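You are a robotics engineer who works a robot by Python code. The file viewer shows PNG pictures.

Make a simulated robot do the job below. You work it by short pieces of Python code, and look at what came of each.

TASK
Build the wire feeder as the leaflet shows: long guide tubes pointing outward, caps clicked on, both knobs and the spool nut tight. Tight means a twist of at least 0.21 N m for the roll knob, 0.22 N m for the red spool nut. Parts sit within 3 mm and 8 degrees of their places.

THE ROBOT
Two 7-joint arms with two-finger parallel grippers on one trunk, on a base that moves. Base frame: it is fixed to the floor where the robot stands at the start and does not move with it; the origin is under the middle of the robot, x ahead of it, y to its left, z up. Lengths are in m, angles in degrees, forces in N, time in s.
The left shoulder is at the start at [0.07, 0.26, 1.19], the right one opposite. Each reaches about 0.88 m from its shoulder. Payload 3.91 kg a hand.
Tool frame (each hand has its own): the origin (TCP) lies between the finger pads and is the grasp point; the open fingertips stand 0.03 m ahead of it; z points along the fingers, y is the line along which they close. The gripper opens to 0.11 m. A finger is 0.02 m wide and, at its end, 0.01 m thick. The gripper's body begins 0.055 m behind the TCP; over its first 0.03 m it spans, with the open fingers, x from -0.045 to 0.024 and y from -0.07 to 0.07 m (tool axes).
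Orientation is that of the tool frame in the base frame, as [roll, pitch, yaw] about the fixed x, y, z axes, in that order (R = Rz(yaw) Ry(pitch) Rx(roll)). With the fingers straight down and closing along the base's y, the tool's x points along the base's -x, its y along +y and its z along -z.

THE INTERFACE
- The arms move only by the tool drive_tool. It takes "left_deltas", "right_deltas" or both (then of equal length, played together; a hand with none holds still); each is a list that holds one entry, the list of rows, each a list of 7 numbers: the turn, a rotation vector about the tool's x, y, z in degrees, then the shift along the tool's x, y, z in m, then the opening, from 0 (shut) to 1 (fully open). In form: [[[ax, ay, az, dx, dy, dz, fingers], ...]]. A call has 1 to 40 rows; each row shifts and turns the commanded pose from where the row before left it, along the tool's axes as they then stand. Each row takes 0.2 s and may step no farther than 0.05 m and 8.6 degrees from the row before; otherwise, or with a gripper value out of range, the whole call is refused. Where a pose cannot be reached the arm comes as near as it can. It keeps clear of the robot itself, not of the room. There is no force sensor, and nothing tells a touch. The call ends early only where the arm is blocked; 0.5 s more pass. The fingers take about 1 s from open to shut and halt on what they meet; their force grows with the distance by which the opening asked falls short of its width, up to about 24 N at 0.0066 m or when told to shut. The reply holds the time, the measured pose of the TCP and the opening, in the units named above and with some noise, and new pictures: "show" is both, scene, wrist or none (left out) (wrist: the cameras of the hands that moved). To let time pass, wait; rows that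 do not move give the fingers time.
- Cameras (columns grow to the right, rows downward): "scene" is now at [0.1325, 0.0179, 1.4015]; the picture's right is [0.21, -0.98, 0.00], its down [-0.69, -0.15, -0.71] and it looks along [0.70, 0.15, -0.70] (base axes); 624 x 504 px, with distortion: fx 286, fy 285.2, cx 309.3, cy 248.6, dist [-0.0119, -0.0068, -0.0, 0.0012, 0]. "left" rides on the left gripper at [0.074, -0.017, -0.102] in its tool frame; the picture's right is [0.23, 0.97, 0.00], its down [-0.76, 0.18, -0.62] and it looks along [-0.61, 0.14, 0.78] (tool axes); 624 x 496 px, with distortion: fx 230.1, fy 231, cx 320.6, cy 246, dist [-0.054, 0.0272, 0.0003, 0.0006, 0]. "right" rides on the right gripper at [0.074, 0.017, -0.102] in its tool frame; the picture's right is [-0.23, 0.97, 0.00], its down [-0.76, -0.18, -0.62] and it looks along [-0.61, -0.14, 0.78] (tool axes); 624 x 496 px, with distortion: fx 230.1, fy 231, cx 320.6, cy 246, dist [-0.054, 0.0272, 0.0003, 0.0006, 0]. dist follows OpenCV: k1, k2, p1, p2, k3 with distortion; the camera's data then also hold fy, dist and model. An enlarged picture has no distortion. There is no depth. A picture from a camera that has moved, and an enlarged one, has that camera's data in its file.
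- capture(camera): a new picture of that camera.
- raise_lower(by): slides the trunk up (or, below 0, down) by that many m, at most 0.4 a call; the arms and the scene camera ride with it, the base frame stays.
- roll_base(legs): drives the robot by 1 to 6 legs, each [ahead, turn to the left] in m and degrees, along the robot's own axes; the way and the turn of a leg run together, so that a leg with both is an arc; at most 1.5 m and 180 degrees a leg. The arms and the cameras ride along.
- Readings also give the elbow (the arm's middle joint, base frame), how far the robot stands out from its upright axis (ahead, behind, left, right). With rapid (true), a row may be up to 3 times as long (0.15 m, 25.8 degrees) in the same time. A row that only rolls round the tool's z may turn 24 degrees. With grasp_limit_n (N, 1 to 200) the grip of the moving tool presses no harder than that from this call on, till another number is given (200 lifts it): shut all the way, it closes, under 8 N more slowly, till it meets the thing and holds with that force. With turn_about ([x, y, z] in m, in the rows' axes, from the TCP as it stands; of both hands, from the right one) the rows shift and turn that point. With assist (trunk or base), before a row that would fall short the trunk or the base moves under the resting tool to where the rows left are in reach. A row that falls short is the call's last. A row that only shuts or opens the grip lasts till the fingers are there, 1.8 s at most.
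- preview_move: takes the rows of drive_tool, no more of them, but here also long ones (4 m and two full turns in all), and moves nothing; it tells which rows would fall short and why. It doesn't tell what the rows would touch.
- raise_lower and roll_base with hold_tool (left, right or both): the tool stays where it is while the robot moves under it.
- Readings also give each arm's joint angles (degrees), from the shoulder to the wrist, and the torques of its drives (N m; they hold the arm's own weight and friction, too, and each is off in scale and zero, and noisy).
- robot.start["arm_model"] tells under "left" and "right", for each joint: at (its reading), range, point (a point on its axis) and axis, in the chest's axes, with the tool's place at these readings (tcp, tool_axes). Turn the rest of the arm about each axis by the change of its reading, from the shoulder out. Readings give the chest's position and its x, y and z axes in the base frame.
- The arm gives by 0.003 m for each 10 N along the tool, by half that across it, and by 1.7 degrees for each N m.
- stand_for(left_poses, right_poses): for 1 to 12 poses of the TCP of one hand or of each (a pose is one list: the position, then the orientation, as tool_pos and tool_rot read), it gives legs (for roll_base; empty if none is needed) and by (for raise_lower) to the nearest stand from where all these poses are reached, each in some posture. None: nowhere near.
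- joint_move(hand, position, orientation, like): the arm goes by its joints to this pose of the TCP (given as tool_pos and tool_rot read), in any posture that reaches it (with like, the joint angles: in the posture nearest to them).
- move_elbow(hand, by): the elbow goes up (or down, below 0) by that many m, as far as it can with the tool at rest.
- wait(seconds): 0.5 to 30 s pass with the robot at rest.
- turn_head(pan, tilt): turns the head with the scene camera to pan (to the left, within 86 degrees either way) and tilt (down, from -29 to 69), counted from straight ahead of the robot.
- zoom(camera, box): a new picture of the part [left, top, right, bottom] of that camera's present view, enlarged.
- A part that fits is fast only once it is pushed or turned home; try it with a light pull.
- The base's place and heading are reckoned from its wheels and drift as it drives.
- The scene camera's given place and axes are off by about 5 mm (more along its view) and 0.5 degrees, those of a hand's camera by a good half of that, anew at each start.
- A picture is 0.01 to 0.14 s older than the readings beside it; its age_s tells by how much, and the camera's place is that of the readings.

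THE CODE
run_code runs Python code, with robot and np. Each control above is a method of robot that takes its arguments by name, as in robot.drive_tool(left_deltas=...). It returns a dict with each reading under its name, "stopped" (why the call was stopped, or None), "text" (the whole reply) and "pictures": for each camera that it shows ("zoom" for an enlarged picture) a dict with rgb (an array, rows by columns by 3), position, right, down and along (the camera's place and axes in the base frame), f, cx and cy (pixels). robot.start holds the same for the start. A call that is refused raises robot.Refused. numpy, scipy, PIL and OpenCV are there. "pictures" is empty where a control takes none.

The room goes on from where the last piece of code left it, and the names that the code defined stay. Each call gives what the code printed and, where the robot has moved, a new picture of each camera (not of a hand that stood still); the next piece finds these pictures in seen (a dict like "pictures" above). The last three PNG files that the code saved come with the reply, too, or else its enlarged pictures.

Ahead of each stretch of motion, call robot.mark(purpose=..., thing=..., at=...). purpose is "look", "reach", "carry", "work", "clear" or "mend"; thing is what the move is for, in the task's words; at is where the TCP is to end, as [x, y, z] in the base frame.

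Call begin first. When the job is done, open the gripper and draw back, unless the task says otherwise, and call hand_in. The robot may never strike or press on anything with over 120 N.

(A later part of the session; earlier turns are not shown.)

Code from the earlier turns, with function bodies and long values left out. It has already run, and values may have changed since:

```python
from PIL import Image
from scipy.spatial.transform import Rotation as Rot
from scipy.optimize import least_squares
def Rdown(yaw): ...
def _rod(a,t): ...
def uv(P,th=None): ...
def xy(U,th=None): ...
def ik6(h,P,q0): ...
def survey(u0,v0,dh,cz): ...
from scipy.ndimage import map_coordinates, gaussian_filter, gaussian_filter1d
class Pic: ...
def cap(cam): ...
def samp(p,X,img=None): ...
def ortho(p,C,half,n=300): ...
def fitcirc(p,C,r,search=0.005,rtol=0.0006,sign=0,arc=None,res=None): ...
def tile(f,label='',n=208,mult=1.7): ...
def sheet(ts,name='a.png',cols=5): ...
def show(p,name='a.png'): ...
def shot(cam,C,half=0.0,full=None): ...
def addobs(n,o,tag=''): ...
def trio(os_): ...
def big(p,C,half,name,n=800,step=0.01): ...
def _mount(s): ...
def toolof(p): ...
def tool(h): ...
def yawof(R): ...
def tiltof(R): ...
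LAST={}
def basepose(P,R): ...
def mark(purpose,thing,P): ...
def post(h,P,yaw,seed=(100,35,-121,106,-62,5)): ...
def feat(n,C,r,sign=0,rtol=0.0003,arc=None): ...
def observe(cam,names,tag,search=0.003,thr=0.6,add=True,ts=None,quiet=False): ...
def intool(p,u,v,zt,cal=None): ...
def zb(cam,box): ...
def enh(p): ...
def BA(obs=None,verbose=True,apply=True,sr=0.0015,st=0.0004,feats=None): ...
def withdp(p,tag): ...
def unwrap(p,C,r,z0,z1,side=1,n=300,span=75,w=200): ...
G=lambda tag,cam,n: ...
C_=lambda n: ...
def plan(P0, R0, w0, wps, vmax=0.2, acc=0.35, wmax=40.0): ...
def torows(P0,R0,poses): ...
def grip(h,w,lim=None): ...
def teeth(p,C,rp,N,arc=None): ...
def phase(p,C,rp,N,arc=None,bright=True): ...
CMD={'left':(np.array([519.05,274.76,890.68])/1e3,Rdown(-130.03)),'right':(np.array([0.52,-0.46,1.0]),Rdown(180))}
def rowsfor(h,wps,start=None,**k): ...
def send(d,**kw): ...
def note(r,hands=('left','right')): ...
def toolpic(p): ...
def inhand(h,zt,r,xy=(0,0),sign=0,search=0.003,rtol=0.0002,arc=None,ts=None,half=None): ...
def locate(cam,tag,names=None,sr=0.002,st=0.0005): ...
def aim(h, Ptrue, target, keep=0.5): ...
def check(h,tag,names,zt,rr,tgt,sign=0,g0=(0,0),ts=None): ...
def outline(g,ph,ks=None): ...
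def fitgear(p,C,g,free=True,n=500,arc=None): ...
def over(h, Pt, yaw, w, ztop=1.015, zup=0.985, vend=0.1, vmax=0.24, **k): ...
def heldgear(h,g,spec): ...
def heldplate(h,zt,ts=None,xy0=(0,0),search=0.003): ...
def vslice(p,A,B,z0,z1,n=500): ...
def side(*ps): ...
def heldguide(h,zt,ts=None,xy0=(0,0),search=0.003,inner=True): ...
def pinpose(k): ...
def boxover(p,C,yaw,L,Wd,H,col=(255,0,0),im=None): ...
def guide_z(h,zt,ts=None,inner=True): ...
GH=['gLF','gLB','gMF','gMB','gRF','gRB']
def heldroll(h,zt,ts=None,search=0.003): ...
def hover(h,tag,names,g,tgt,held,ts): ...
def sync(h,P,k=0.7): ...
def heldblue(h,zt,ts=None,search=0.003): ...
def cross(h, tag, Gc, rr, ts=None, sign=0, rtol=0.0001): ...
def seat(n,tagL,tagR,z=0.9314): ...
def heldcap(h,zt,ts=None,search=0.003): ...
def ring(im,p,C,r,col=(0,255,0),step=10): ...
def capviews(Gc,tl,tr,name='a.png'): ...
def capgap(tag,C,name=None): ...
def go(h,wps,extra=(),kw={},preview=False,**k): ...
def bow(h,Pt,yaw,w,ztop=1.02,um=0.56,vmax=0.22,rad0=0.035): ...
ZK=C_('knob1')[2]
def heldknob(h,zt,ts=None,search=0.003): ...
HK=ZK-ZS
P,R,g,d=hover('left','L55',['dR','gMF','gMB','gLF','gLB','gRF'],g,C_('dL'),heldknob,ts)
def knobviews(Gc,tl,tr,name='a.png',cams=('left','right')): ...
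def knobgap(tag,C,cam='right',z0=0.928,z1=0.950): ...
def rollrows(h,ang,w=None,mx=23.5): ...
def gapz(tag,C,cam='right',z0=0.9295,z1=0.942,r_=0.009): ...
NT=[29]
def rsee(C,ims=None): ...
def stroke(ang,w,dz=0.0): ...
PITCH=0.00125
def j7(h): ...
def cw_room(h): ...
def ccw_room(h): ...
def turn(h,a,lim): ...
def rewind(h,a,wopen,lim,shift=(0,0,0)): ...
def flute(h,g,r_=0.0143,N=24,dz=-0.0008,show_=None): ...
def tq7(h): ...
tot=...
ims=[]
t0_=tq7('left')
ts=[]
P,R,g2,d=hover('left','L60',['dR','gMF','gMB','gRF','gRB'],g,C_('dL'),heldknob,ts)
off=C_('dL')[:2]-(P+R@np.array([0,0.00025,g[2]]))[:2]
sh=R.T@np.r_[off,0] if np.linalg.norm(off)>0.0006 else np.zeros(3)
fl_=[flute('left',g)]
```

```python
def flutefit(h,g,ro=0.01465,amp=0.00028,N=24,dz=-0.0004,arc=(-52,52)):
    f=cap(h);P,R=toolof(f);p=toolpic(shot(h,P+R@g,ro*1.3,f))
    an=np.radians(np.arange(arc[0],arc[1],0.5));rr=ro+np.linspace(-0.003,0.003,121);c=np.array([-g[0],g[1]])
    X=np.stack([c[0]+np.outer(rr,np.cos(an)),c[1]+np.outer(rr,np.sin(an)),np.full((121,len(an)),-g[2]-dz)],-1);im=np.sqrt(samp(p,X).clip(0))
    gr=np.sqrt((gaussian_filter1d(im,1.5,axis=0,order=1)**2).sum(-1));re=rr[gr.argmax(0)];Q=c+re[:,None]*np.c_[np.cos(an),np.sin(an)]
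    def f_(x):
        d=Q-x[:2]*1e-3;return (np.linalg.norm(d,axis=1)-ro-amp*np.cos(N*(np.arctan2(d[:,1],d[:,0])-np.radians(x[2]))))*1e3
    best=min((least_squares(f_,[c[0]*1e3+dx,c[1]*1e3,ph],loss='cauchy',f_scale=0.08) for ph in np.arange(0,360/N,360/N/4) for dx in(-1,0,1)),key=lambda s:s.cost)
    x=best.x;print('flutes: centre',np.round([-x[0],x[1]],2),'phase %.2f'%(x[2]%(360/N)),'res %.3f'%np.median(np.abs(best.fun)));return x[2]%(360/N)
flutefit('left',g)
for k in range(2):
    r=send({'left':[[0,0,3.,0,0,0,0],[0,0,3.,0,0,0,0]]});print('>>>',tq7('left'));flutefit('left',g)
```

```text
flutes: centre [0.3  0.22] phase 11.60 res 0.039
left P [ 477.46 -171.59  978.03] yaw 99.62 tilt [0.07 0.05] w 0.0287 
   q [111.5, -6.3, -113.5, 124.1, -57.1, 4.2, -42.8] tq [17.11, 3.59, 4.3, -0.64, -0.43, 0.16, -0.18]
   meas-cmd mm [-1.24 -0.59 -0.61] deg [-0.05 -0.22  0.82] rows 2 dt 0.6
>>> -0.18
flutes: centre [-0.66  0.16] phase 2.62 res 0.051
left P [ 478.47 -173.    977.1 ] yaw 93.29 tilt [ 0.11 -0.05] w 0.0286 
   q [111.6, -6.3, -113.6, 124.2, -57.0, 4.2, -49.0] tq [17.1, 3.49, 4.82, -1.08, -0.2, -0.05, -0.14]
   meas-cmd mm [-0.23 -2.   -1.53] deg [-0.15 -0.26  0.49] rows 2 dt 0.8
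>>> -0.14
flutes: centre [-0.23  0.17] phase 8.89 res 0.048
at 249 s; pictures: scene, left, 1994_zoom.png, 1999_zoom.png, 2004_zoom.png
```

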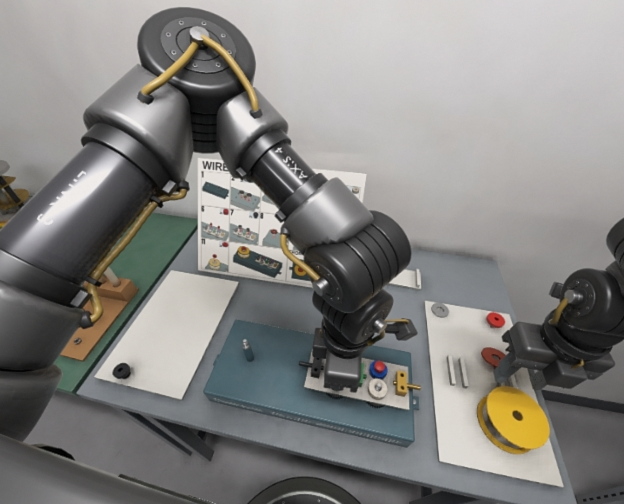

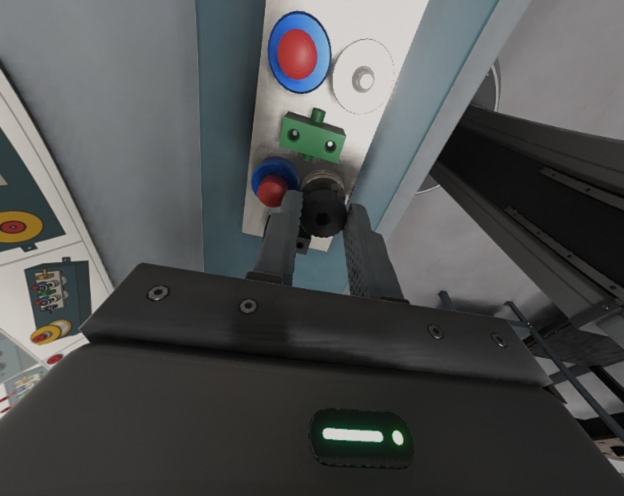

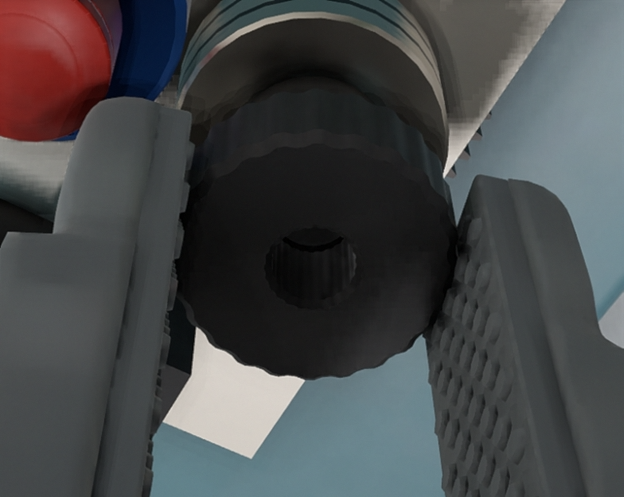

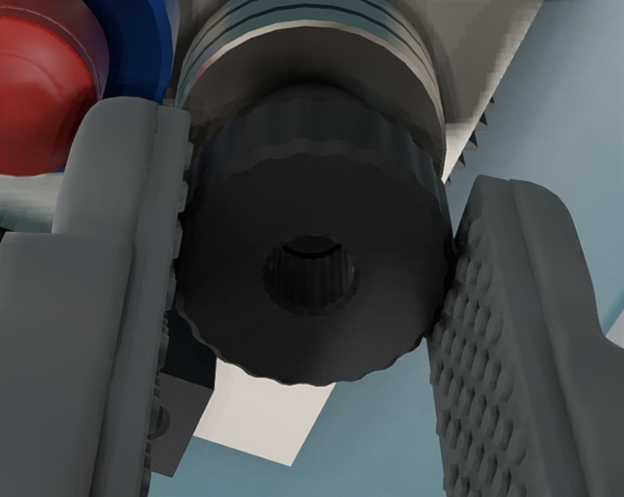

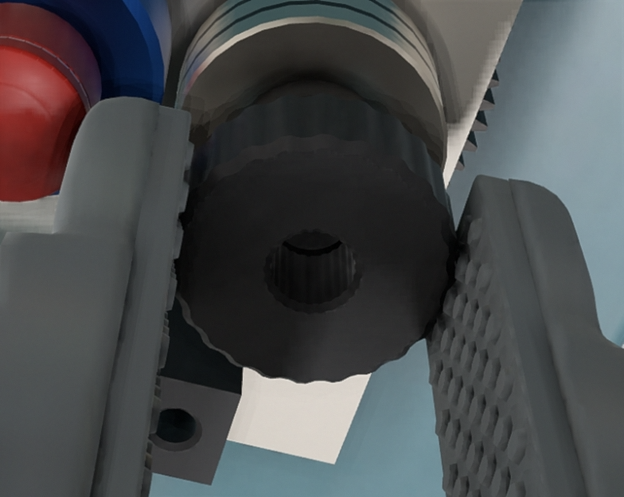

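```python
Pk=np.r_[C_('knob2')[:2],ZK+0.0225]
mark('clear','roll knob',CMD['left'][0]+[0,0,0.03])
r=grip('left',0.04)
observe('left',['dR','gMF','gMB','gRF','gRB'],'L61',quiet=True);P,R=locate('left','L61');sync('left',P,0.8)
CMD['left']=(CMD['left'][0],Rot.from_rotvec(0.6*Rot.from_matrix(R@CMD['left'][1].T).as_rotvec()).as_matrix()@CMD['left'][1])
mark('reach','second roll knob',Pk)
P0=CMD['left'][0]
wps=[dict(P=[*P0[:2],1.015],rad=0.012,v=0.16),dict(P=[0.56,0.07,1.015],yaw=215,w=0.044,rad=0.12),dict(P=[0.44,0.255,0.95],yaw=295,rad=0.025),dict(P=Pk+[0,0,0.02],yaw=300,v=0.1)]
r=go('left',wps,vmax=0.2,wmax=42)
ts=[];observe('left',['knob2'],'L62',ts=ts,search=0.004);P,R=locate('left','L62');g=heldknob('left',P[2]-ZK,ts,0.004);sheet(ts,'a.png',6);print('true-cmd',(P-CMD['left'][0])*1e3)
```

```text
left P [ 477.93 -172.9   978.35] yaw 92.84 tilt [-0.04  0.03] w 0.0394 
   q [111.6, -6.3, -113.6, 124.1, -57.0, 4.2, -49.5] tq [16.58, 2.83, 5.11, -1.49, -0.07, -0.05, -0.02]
   meas-cmd mm [-0.77 -1.89 -0.28] deg [-0.07 -0.11  0.04] rows 1 dt 0.5
locate left L61 deg [ 0.18  0.01 -0.02] mm [-0.07  1.37  0.27] {'dR': 0.03, 'gMF': 0.02, 'gMB': 0.02}
left P [421.67 255.39 925.47] yaw -59.94 tilt [ 0.08 -0.1 ] w 0.0433 
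   q [110.7, 79.0, -130.7, 141.2, -73.7, -13.2, 89.5] tq [8.68, -4.76, 4.69, 1.04, -0.21, 0.05, 0.03]
   meas-cmd mm [-0.71  0.65 -0.56] deg [-0.1  -0.08  0.06] rows 30 dt 6.5
knob2 left [423.06 255.15 883.54] d [0.68 0.41] r 4.33 inl 0.99 
locate left L62 deg [-0.04  0.06 -0.04] mm [-0.45 -0.3  -0.06] {'knob2': 0.02}
in hand [-0.75  1.08 41.86] r 4.33 inl 0.92
true-cmd [-1.2943  0.251  -0.6401]
at 256 s; pictures: scene, left, a.png
```

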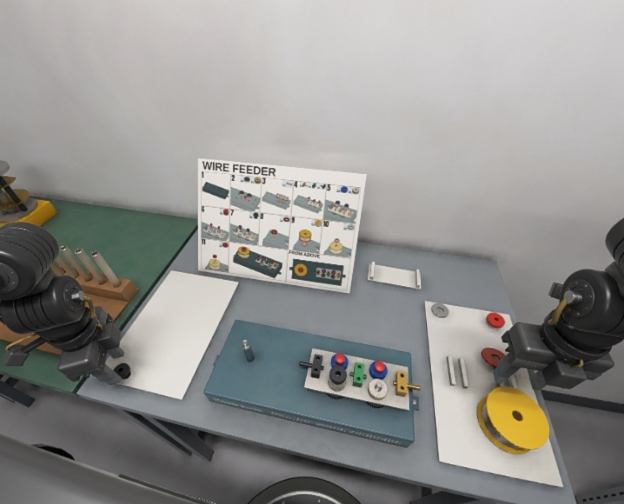

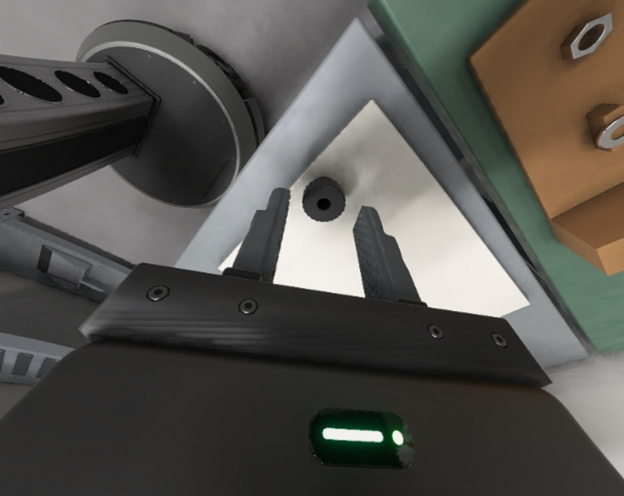

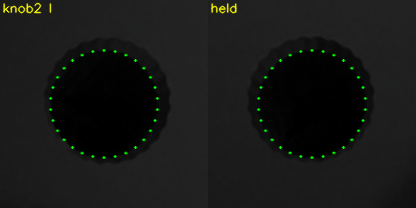

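```python
Pc=CMD['left'][0]+0.6*(R@np.r_[g[:2],0])
r=go('left',[dict(P=[*Pc[:2],Pk[2]],v=0.045)])
ts=[];P,R=tool('left');g=heldknob('left',P[2]-ZK);assert np.abs(g[:2]).max()<0.003;z1=P[2]
r=grip('left',0,15);assert 0.026<r['left_width']<0.033
P,R=tool('left');g=heldknob('left',(P[2]+z1)/2-ZK,ts)
T=np.r_[C_('dR')[:2]-(Rdown(302)@g)[:2],0.9434+HK+g[2]]
mark('carry','second roll knob',T)
P0=CMD['left'][0]
r=go('left',[dict(P=[*P0[:2],0.93],rad=0.012,v=0.12),dict(P=[0.47,0.24,0.985],rad=0.04),dict(P=[0.56,0.07,1.025],rad=0.12),dict(P=[*T[:2],1.025],yaw=302,rad=0.03),dict(P=T+[0,0,0.006],v=0.1)],vmax=0.22)
P,R,g,d=hover('left','L63',['gMF','gMB','gLF','gLB','gRF'],g,C_('dR'),heldknob,ts);Gc=P+R@g
observe('right',GH+['dR'],'R40',search=0.003,quiet=True);locate('right','R40');NT[0]=40;sheet(ts,'b.png',7);knobviews(Gc,'L63','R40')
```

```text
left P [422.89 255.21 902.86] yaw -60.03 tilt [ 0.16 -0.12] w 0.0433 
   q [104.9, 78.3, -129.3, 139.0, -70.7, -16.4, 87.5] tq [8.04, -2.97, 4.13, 0.97, -0.08, -0.09, 0.0]
   meas-cmd mm [-0.27  0.53 -3.17] deg [-0.12 -0.16 -0.03] rows 3 dt 1.0
in hand [ 1.52 -0.04 19.33] r 4.25 inl 0.85
left P [422.48 254.63 903.16] yaw -60.02 tilt [ 0.2  -0.09] w 0.0291 
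   q [104.8, 78.3, -129.3, 139.1, -70.6, -16.5, 87.4] tq [8.21, -3.71, 4.48, 0.75, -0.1, 0.06, -0.01]
   meas-cmd mm [-0.68 -0.06 -2.87] deg [-0.09 -0.2  -0.02] rows 1 dt 1.0
in hand [ 0.54  0.18 19.48] r 4.28 inl 0.79
left P [ 477.77 -245.48  993.3 ] yaw -57.81 tilt [ 0.28 -0.15] w 0.0291 
   q [107.3, -13.4, -104.0, 112.1, -67.1, 8.7, 158.0] tq [16.22, 3.24, 5.79, -1.98, -0.06, -0.06, -0.01]
   meas-cmd mm [ 0.37 -2.29 -0.76] deg [-0.15 -0.28  0.19] rows 19 dt 4.2
locate left L63 deg [0.12 0.   0.06] mm [-0.17  0.86  0.22] {'gMF': 0.05, 'gMB': 0.05, 'gLF': 0.02}
in hand [ 0.51  0.19 19.48] r 4.29 inl 0.89
part top [ 477.64 -243.83  973.92] target-part [-0.37  1.19] true-cmd [ 0.25 -1.16 -0.66] tilt [ 0.28 -0.02]
locate right R40 deg [ 0.06  0.   -0.09] mm [ 0.15 -0.08  0.27] {'gLF': 0.02, 'gLB': 0.03, 'gMF': 0.02, 'gMB': 0.01, 'gRF': 0.07, 'gRB': 0.04}
at 262 s; pictures: scene, left, b.png, a.png
```

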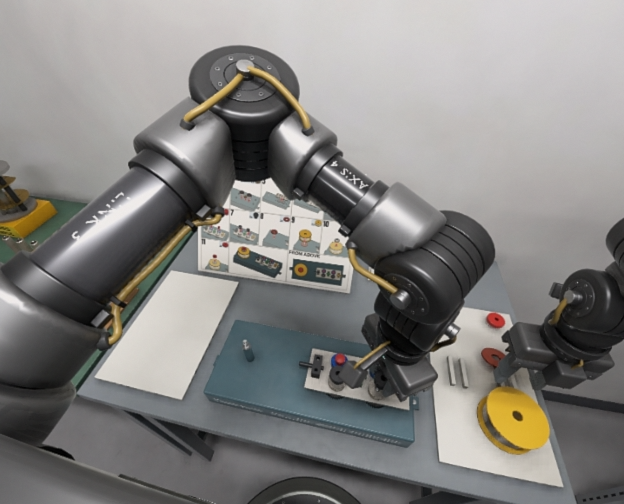

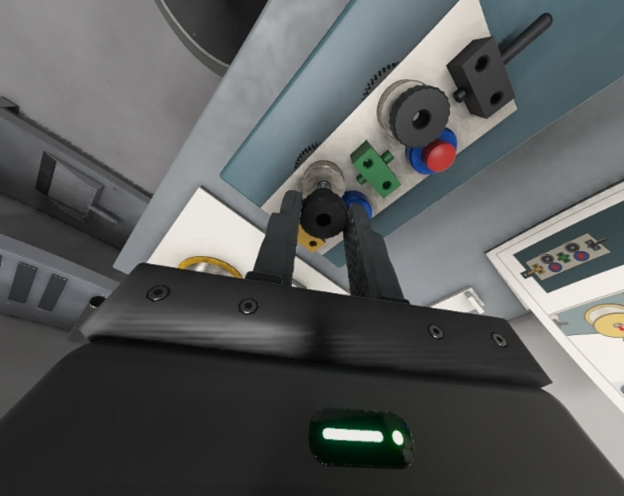

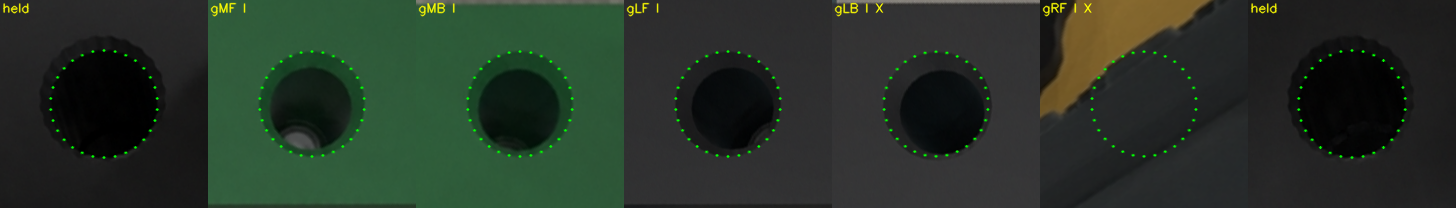

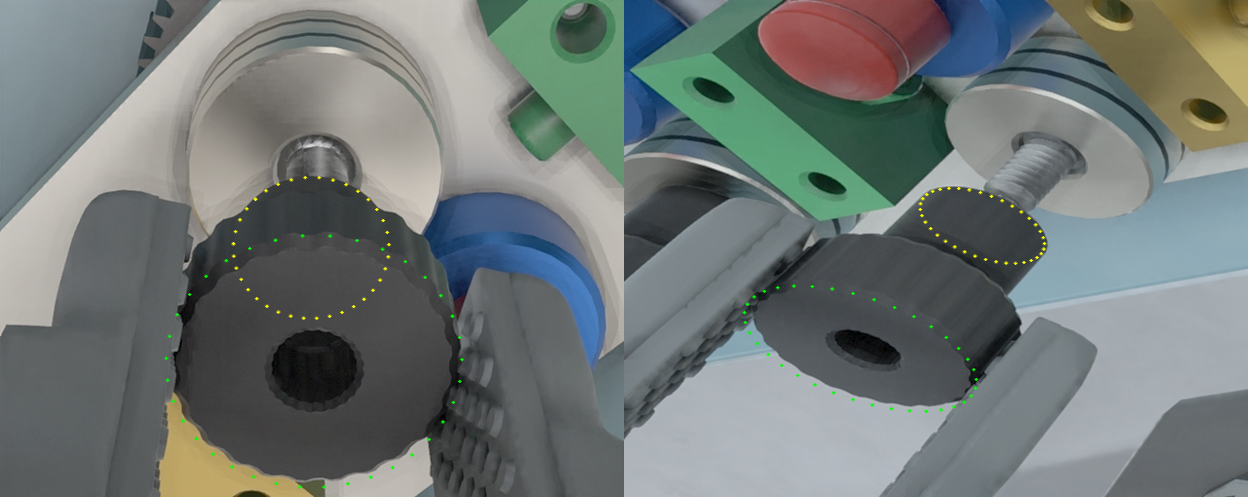

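```python
import inspect
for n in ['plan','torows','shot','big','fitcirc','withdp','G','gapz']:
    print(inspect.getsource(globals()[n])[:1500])
c=CMD['left'][0].copy()
mark('carry','knob',[c[0]-0.00035,c[1]+0.001,T[2]-0.008])
r=go('left',[dict(P=[c[0]-0.00035,c[1]+0.001,T[2]+0.002],v=0.025,rad=0.001),dict(P=[c[0]-0.00035,c[1]+0.001,T[2]-0.0045],v=0.02)],kw=dict(grasp_limit_n=15))
ts=[];P,R,g,d=hover('left','L64',GH,g,C_('dR'),heldknob,ts)
ims=[];tg=rsee(C_('dR'),ims);knobviews(P+R@g,'L64',tg,'b.png');Image.fromarray(np.hstack(ims)).save('c.png');sheet(ts)
```

```text
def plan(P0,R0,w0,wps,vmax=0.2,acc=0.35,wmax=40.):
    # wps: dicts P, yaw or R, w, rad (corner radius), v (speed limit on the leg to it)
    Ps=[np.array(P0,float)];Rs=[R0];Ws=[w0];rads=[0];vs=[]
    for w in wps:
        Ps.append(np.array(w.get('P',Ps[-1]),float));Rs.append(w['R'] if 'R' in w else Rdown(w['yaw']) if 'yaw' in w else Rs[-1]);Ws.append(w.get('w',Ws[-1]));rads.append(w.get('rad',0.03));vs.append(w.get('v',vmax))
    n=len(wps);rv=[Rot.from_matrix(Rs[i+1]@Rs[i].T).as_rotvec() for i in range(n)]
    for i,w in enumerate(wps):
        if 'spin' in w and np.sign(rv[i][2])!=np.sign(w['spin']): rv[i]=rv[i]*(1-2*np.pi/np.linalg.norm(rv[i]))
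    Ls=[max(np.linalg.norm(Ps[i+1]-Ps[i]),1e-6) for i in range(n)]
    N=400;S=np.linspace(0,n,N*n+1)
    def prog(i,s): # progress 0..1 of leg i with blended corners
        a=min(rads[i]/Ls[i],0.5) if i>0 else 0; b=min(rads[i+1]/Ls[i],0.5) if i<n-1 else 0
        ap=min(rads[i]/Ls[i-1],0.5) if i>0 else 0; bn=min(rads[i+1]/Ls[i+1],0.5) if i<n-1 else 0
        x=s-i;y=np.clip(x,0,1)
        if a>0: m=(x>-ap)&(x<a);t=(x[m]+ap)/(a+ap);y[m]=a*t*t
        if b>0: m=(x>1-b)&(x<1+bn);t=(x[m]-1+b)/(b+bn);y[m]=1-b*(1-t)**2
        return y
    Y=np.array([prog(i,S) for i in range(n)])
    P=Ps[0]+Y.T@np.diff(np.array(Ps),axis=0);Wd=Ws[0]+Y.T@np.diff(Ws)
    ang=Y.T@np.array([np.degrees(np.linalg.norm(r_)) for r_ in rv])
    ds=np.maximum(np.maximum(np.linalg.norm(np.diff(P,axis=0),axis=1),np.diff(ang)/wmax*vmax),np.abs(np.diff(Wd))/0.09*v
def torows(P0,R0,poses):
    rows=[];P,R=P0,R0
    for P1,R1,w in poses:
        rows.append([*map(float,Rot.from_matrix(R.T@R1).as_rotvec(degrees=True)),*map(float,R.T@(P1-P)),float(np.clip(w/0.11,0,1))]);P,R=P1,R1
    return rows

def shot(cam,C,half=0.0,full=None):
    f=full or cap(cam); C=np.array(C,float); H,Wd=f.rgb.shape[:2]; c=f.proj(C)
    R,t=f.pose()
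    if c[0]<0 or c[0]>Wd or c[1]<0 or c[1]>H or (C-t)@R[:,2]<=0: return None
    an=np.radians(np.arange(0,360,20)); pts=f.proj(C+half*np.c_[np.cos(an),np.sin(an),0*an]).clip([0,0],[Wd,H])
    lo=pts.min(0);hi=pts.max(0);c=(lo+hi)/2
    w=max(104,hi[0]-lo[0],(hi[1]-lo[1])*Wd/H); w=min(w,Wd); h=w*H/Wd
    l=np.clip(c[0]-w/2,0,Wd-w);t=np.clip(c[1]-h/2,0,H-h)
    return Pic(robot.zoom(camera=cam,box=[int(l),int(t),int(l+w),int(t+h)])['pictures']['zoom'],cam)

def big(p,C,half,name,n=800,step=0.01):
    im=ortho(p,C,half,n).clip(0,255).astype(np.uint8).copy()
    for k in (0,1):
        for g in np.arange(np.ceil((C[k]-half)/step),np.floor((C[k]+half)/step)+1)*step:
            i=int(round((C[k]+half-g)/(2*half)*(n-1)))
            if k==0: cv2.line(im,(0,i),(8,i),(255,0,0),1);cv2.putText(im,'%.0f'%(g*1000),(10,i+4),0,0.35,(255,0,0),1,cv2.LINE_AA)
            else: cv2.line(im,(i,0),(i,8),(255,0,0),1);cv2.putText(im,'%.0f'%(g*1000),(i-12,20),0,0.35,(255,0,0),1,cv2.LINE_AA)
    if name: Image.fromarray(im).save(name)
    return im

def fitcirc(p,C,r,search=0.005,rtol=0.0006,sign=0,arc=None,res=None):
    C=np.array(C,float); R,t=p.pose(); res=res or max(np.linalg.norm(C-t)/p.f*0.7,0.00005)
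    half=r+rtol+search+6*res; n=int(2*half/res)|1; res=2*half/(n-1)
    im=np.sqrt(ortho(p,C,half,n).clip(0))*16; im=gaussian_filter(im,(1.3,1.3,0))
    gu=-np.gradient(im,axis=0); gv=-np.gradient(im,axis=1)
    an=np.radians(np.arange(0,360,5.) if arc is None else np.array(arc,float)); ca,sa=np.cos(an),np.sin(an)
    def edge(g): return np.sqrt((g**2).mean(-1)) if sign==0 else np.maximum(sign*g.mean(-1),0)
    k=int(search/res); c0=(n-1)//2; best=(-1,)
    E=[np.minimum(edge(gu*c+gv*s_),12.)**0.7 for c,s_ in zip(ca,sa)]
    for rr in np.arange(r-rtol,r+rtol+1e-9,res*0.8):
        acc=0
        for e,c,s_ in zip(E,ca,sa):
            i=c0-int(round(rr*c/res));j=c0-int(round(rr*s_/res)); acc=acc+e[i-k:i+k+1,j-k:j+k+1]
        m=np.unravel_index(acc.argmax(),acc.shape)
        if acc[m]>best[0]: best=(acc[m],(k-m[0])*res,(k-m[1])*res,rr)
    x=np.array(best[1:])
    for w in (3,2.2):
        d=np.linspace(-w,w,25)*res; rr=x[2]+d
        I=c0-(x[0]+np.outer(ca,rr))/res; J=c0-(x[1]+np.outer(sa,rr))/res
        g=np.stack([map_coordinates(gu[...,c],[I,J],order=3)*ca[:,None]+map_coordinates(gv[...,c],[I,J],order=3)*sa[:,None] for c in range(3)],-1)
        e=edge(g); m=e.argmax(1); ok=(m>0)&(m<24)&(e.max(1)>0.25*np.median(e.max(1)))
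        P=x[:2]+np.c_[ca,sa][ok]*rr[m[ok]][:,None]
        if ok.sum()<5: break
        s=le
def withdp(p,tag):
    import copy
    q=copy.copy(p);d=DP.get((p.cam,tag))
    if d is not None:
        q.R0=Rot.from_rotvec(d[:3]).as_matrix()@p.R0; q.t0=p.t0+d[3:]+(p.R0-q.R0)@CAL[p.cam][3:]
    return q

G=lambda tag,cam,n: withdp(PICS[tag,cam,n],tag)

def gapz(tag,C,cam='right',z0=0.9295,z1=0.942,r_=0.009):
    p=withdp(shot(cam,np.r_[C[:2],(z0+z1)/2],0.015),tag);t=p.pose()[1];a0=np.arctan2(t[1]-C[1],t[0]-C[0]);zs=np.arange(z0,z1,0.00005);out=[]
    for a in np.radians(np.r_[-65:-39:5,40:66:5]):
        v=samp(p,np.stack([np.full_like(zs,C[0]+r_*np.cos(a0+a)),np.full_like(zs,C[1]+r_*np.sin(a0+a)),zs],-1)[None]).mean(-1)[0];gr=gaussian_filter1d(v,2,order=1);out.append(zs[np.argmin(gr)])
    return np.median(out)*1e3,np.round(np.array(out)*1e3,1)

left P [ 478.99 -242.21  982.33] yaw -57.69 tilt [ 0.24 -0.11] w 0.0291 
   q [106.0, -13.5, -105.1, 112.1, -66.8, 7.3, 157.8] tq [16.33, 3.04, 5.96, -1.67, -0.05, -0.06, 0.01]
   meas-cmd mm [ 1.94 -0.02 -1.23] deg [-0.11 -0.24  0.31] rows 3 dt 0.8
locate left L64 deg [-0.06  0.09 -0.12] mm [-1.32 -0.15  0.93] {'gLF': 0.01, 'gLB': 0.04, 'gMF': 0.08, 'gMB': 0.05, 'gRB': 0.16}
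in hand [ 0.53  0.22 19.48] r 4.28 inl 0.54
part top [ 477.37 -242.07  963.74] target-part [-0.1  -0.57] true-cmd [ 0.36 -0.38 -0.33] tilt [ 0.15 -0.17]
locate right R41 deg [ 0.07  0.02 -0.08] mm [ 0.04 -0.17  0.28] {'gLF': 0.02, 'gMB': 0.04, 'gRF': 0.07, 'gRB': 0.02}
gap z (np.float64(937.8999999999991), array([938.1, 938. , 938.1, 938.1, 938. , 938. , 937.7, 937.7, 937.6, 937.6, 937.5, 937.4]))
at 263 s; pictures: scene, left, b.png, c.png, a.png
```

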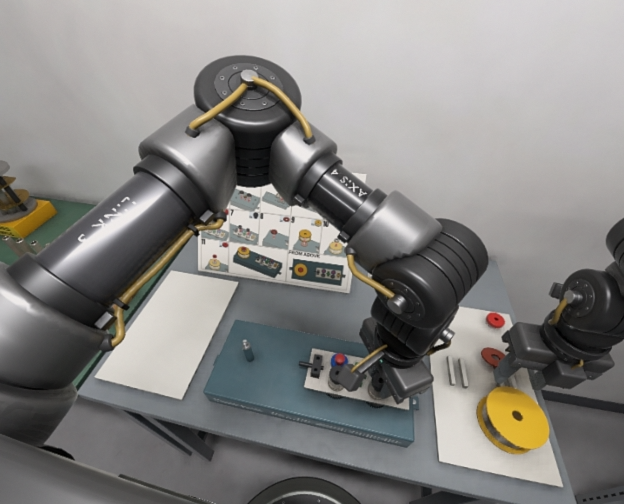

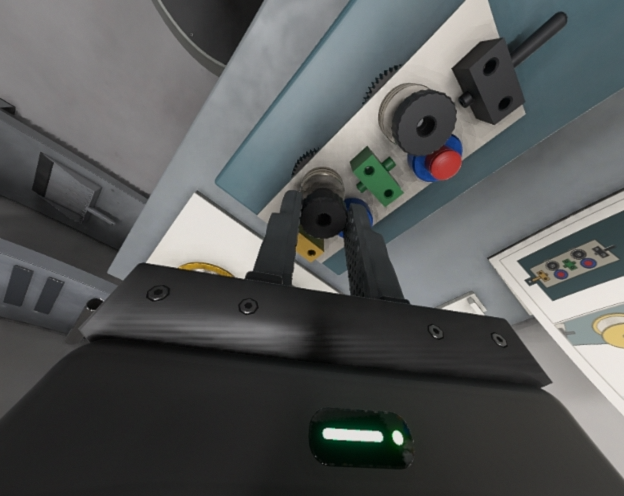

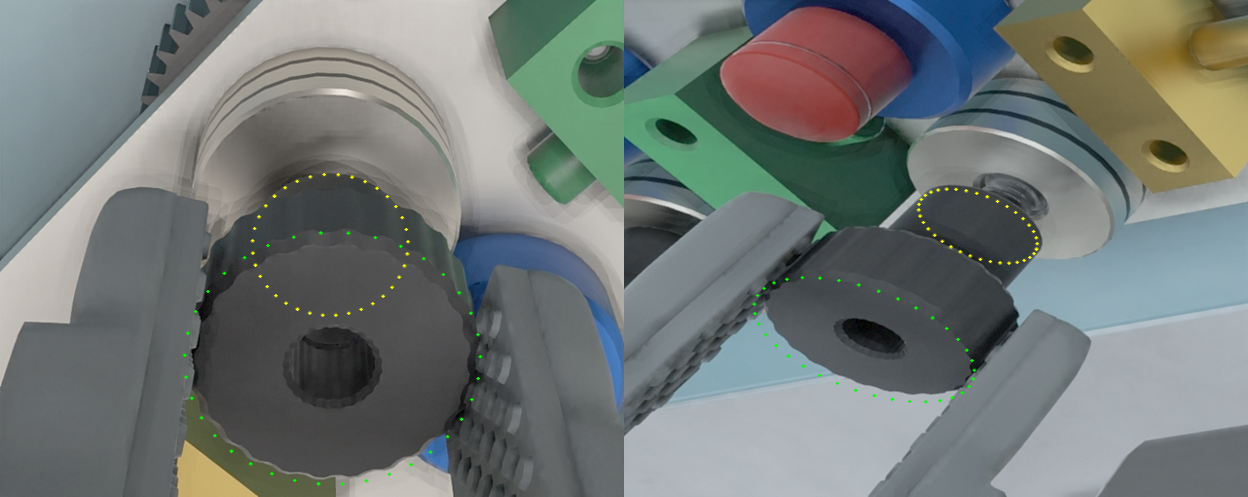

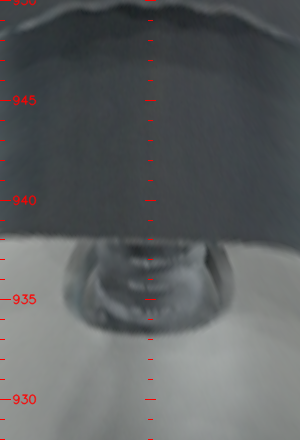

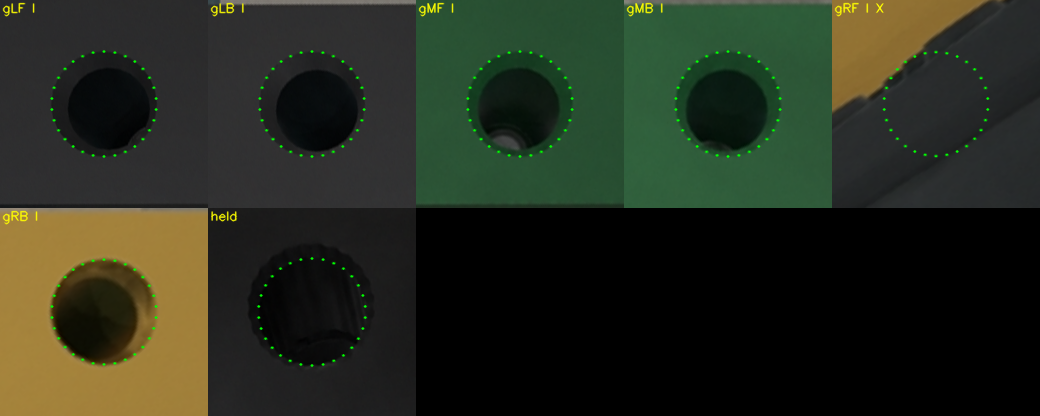

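```python
c=CMD['left'][0].copy()
mark('work','knob',[c[0],c[1]-0.0003,0.979])
rows=rowsfor('left',[dict(P=[c[0]-0.00005,c[1]-0.0003,c[2]-0.003],v=0.02)])
a=cw_room('left');print(a)
r=send({'left':rows+stroke(a,0,PITCH*a/360)},grasp_limit_n=12);ANG=a
ims=[];tg=rsee(C_('dR'),ims);Image.fromarray(np.hstack(ims)).save('c.png')
```

```text
317.8
left P [ 478.23 -242.53  979.54] yaw -15.73 tilt [-0.13 -0.28] w 0.0291 
   q [117.2, -17.8, -117.6, 113.1, -47.2, 10.8, -156.5] tq [15.43, 4.52, 3.9, -2.5, 0.07, -0.02, 0.01]
   meas-cmd mm [ 1.22 -0.03  0.08] deg [-0.28  0.13  0.07] rows 16 dt 3.7
locate right R42 deg [ 0.07  0.01 -0.09] mm [ 0.05 -0.11  0.19] {'gLF': 0.02, 'gMB': 0.03, 'gRF': 0.02, 'gRB': 0.03}
gap z (np.float64(935.2499999999993), array([935.1, 935.2, 935.3, 935.3, 935.3, 935.3, 935.3, 935.2, 935.2, 935.1, 935.1, 934.9]))
at 267 s; pictures: scene, left, c.png
```

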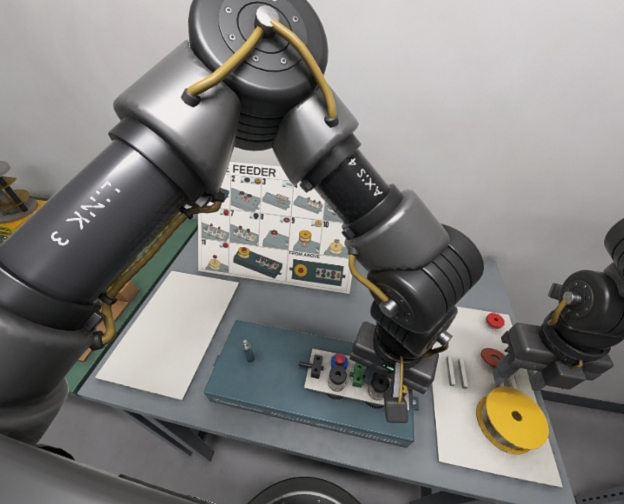

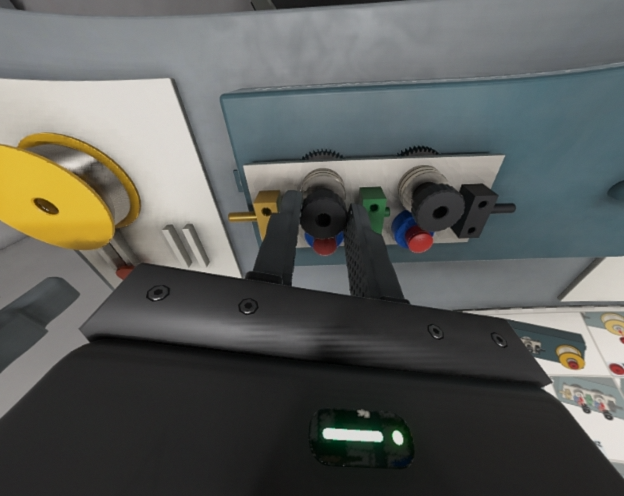

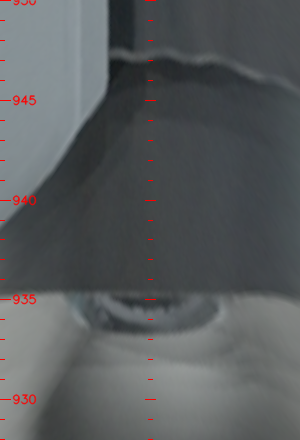

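```python
ims=[]
for i in range(3):
    rewind('left',ccw_room('left'),0.039,12,shift=(0,0,0.003 if i==0 else 0))
    a=min(cw_room('left'),322);turn('left',a,12);ANG+=a;print('ANG',ANG,'tq',tq7('left'))
    tg=rsee(C_('dR'),ims)
    if abs(tq7('left'))>0.08: break
Image.fromarray(np.hstack(ims)).save('c.png')
```

```text
left P [ 476.93 -241.9   982.26] yaw -58.81 tilt [ 0.1  -0.07] w 0.0288 
   q [102.5, -13.0, -101.9, 111.4, -72.1, 5.9, 155.7] tq [16.41, 1.86, 7.01, -0.83, 0.4, 0.18, 0.07]
   meas-cmd mm [-0.07  0.6  -0.2 ] deg [-0.07 -0.1   0.49] rows 18 dt 4.8
left P [ 477.73 -242.83  980.14] yaw -14.70 tilt [-0.12 -0.02] w 0.0288 
   q [118.3, -18.2, -118.2, 113.2, -46.0, 11.5, -155.1] tq [17.78, 7.14, 5.81, -2.92, -0.23, -0.11, 0.09]
   meas-cmd mm [ 0.73 -0.34 -1.22] deg [-0.02  0.12  0.3 ] rows 15 dt 3.9
ANG 633.5 tq 0.09
locate right R43 deg [ 0.07  0.01 -0.09] mm [ 0.11 -0.12  0.25] {'gLF': 0.02, 'gMF': 0.03, 'gMB': 0.02, 'gRF': 0.06, 'gRB': 0.03}
gap z (np.float64(933.9999999999995), array([934. , 934.1, 934.1, 934.2, 934.3, 932.4, 930.5, 930.7, 930.6, 934. , 934. , 933.9]))
at 276 s; pictures: scene, c.png
```

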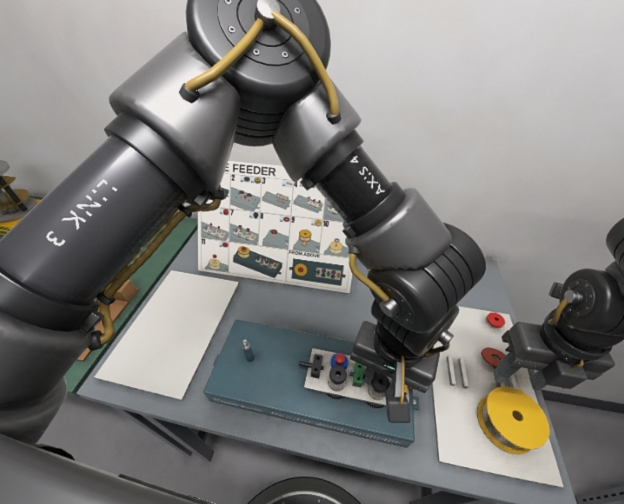

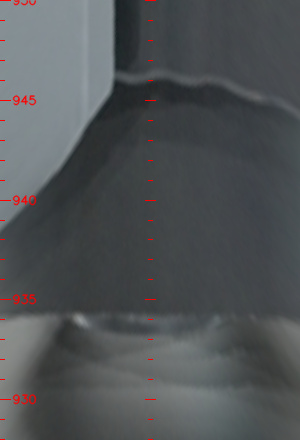

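```python
ims=[]
for i in range(2):
    rewind('left',ccw_room('left'),0.039,12)
    a=min(cw_room('left'),322);turn('left',a,12);ANG+=a;print('ANG',ANG,'tq',tq7('left'))
    tg=rsee(C_('dR'),ims)
    if tq7('left')<-0.1: break
Image.fromarray(np.hstack(ims)).save('c.png')
ts=[];P,R,g,d=hover('left','L65',GH,np.array([0,0,0.0217]),C_('dR'),heldknob,ts);sheet(ts)
```

```text
left P [ 476.31 -243.74  981.89] yaw -59.43 tilt [ 0.01 -0.08] w 0.0288 
   q [103.0, -13.0, -102.8, 111.4, -70.8, 6.0, 155.1] tq [17.22, 2.76, 7.1, -1.82, -0.08, -0.12, 0.05]
   meas-cmd mm [-0.7  -1.25  0.53] deg [-0.08 -0.01  0.47] rows 18 dt 5.1
left P [ 477.2  -243.36  980.14] yaw -14.78 tilt [-0.05 -0.09] w 0.0288 
   q [117.1, -17.5, -116.8, 113.2, -48.3, 11.1, -155.7] tq [16.5, 5.84, 4.43, -2.43, -0.47, 0.24, -0.03]
   meas-cmd mm [ 0.2  -0.86 -0.13] deg [-0.09  0.05  0.22] rows 15 dt 3.5
ANG 948.6 tq -0.03
locate right R44 deg [ 0.07  0.   -0.08] mm [ 0.11 -0.15  0.24] {'gLF': 0.02, 'gMB': 0.04, 'gRF': 0.06, 'gRB': 0.03}
gap z (np.float64(932.7499999999997), array([933. , 933. , 929.7, 932.5, 941.5, 933.1, 933. , 933.1, 929.6, 930.3, 930. , 929.6]))
left P [ 477.7  -242.52  981.03] yaw -59.27 tilt [ 0.11 -0.03] w 0.0288 
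   q [102.1, -12.9, -101.9, 111.2, -72.2, 5.6, 155.1] tq [16.77, 2.49, 6.43, -1.72, -0.02, -0.16, 0.0]
   meas-cmd mm [ 0.69 -0.03  0.76] deg [-0.03 -0.11  0.03] rows 18 dt 5.4
left P [ 478.37 -243.56  980.02] yaw -14.15 tilt [-0.07 -0.22] w 0.0288 
   q [118.1, -18.1, -118.4, 113.3, -45.9, 11.1, -154.6] tq [14.99, 5.46, 3.48, -1.84, -0.32, 0.29, -0.01]
   meas-cmd mm [ 1.37 -1.07  0.84] deg [-0.22  0.07  0.25] rows 15 dt 3.5
ANG 1263.7 tq -0.01
locate right R45 deg [ 0.07 -0.   -0.08] mm [ 0.13 -0.11  0.24] {'gLF': 0.02, 'gMB': 0.04, 'gRF': 0.06, 'gRB': 0.03}
gap z (np.float64(931.9249999999997), array([931.7, 931.9, 931.9, 932. , 932. , 932. , 932. , 931.9, 931.9, 931.8, 931.8, 931.6]))
locate left L65 deg [0.03 0.07 0.01] mm [-0.45  0.55 -0.38] {'gLF': 0.09, 'gLB': 0.04, 'gMF': 0.1, 'gRF': 0.03}
in hand [ 0.75  0.17 21.7 ] r 4.30 inl 0.56
part top [ 477.06 -242.67  957.85] target-part [0.21 0.03] true-cmd [ 0.79 -0.46  0.37] tilt [-0.14 -0.19]
at 293 s; pictures: scene, c.png, a.png
```

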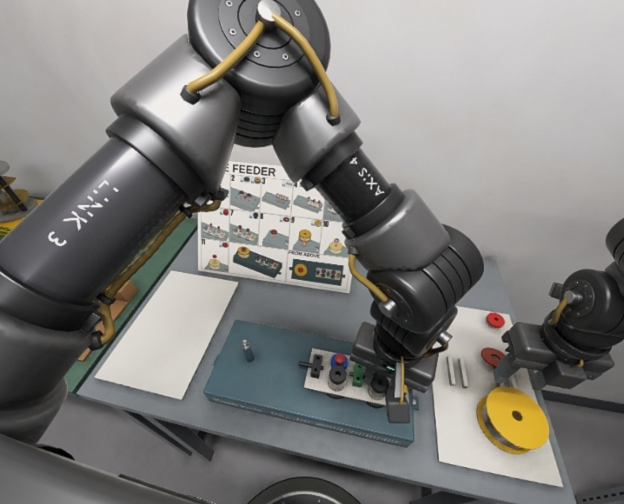

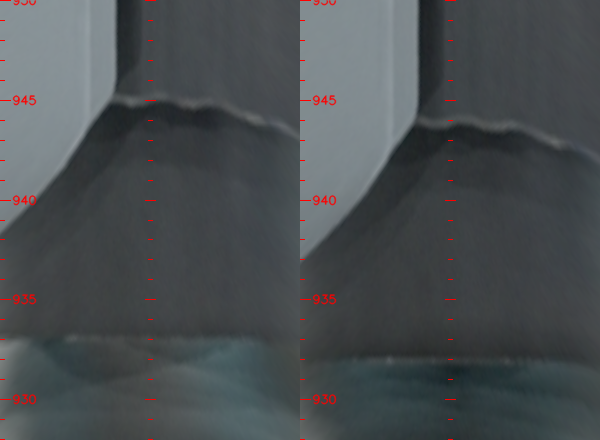

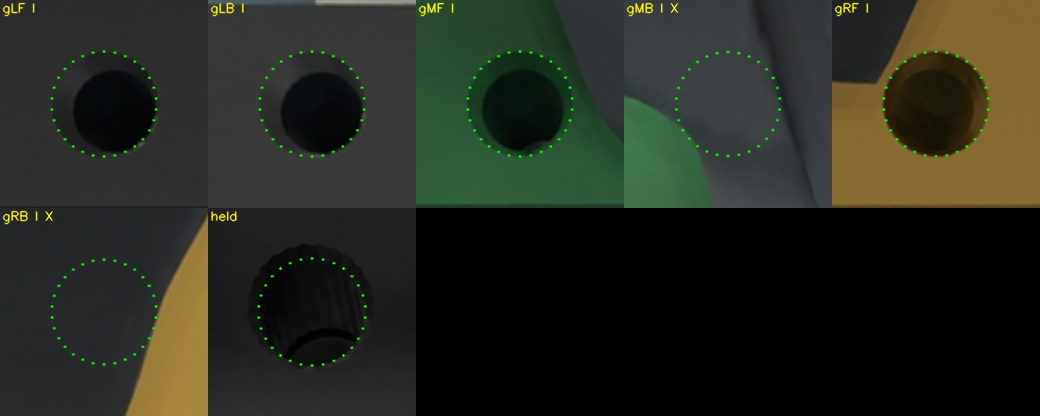

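```python
rewind('left',262,0.039,200,shift=(0.0002,0.0,0))
ph0=flutefit('left',np.array([0.0003,0.0002,0.0215]))
turn('left',178,200);ANG+=178;print(ANG,tq7('left'))
ph1=flutefit('left',np.array([0.0003,0.0002,0.0215]))
ims=[];tg=rsee(C_('dR'),ims);Image.fromarray(np.hstack(ims)).save('c.png')
```

```text
left P [ 476.8  -242.01  978.62] yaw -112.14 tilt [-0.09 -0.22] w 0.0287 
   q [102.8, -12.8, -102.8, 111.3, -70.6, 6.1, 102.2] tq [17.36, 3.32, 6.23, -1.73, -0.34, -0.42, 0.06]
   meas-cmd mm [-0.4   0.51 -0.56] deg [-0.22  0.1   0.26] rows 16 dt 4.4
flutes: centre [ 1.39 -0.04] phase 14.96 res 0.058
left P [ 479.29 -243.19  977.48] yaw 69.90 tilt [-0.01 -0.25] w 0.0287 
   q [114.5, -16.7, -115.1, 112.8, -51.7, 10.0, -71.9] tq [15.62, 4.6, 4.86, -2.32, 0.07, 0.1, -0.11]
   meas-cmd mm [ 2.09 -0.66 -1.08] deg [-0.25  0.01  0.3 ] rows 9 dt 2.2
1441.7 -0.11
flutes: centre [1.21 0.  ] phase 14.82 res 0.062
locate right R46 deg [ 0.06  0.   -0.08] mm [ 0.12 -0.16  0.24] {'gLF': 0.01, 'gMB': 0.05, 'gRF': 0.06, 'gRB': 0.02}
gap z (np.float64(931.0999999999998), array([941.7, 941.9, 931. , 931. , 930.2, 930.5, 929.7, 940.5, 931.2, 939. , 931.1, 931.1]))
at 300 s; pictures: scene, left, c.png
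```

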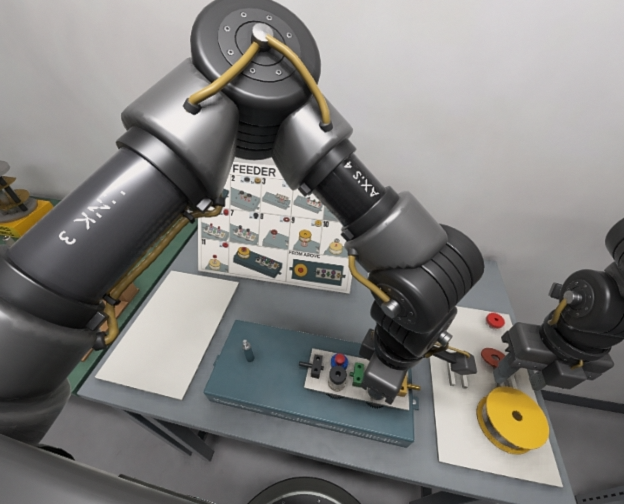

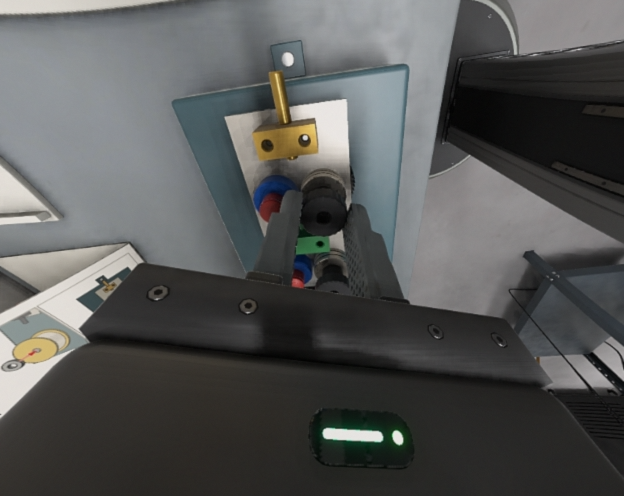

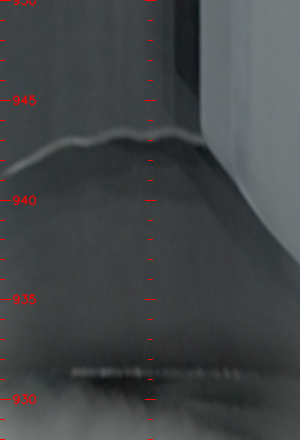

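```python
print(robot.capture(camera='left').keys())
gk=np.array([0.0008,0.0,0.0215])
for a in (14,8):
    r=send({'left':[[0,0,a,0,0,PITCH*a/360 if a<8.6 else 0,0]]},grasp_limit_n=200);ANG+=a
    print(ANG,'tq',tq7('left'));flutefit('left',gk)
```

```text
dict_keys(['stopped', 'text', 'taken', 'pictures'])
left P [ 478.76 -242.07  978.71] yaw 56.06 tilt [-0.17 -0.17] w 0.0287 
   q [115.2, -16.9, -115.9, 112.9, -50.3, 10.2, -85.6] tq [16.13, 4.79, 4.2, -1.53, -0.41, 0.41, -0.23]
   meas-cmd mm [1.56 0.45 0.16] deg [-0.17  0.17  0.46] rows 1 dt 0.6
1455.7 tq -0.23
flutes: centre [ 1.22 -0.  ] phase 0.11 res 0.069
left P [ 478.57 -241.71  978.2 ] yaw 48.05 tilt [-0.18 -0.17] w 0.0285 
   q [115.7, -17.1, -116.3, 112.9, -49.6, 10.4, -93.4] tq [15.86, 3.97, 5.09, -1.36, 0.34, 0.19, -0.17]
   meas-cmd mm [ 1.36  0.81 -0.33] deg [-0.17  0.18  0.45] rows 1 dt 0.7
1463.7 tq -0.17
flutes: centre [2.01 0.27] phase 5.19 res 0.069
at 301 s; pictures: scene, left, 2211_zoom.png, 2216_zoom.png
```

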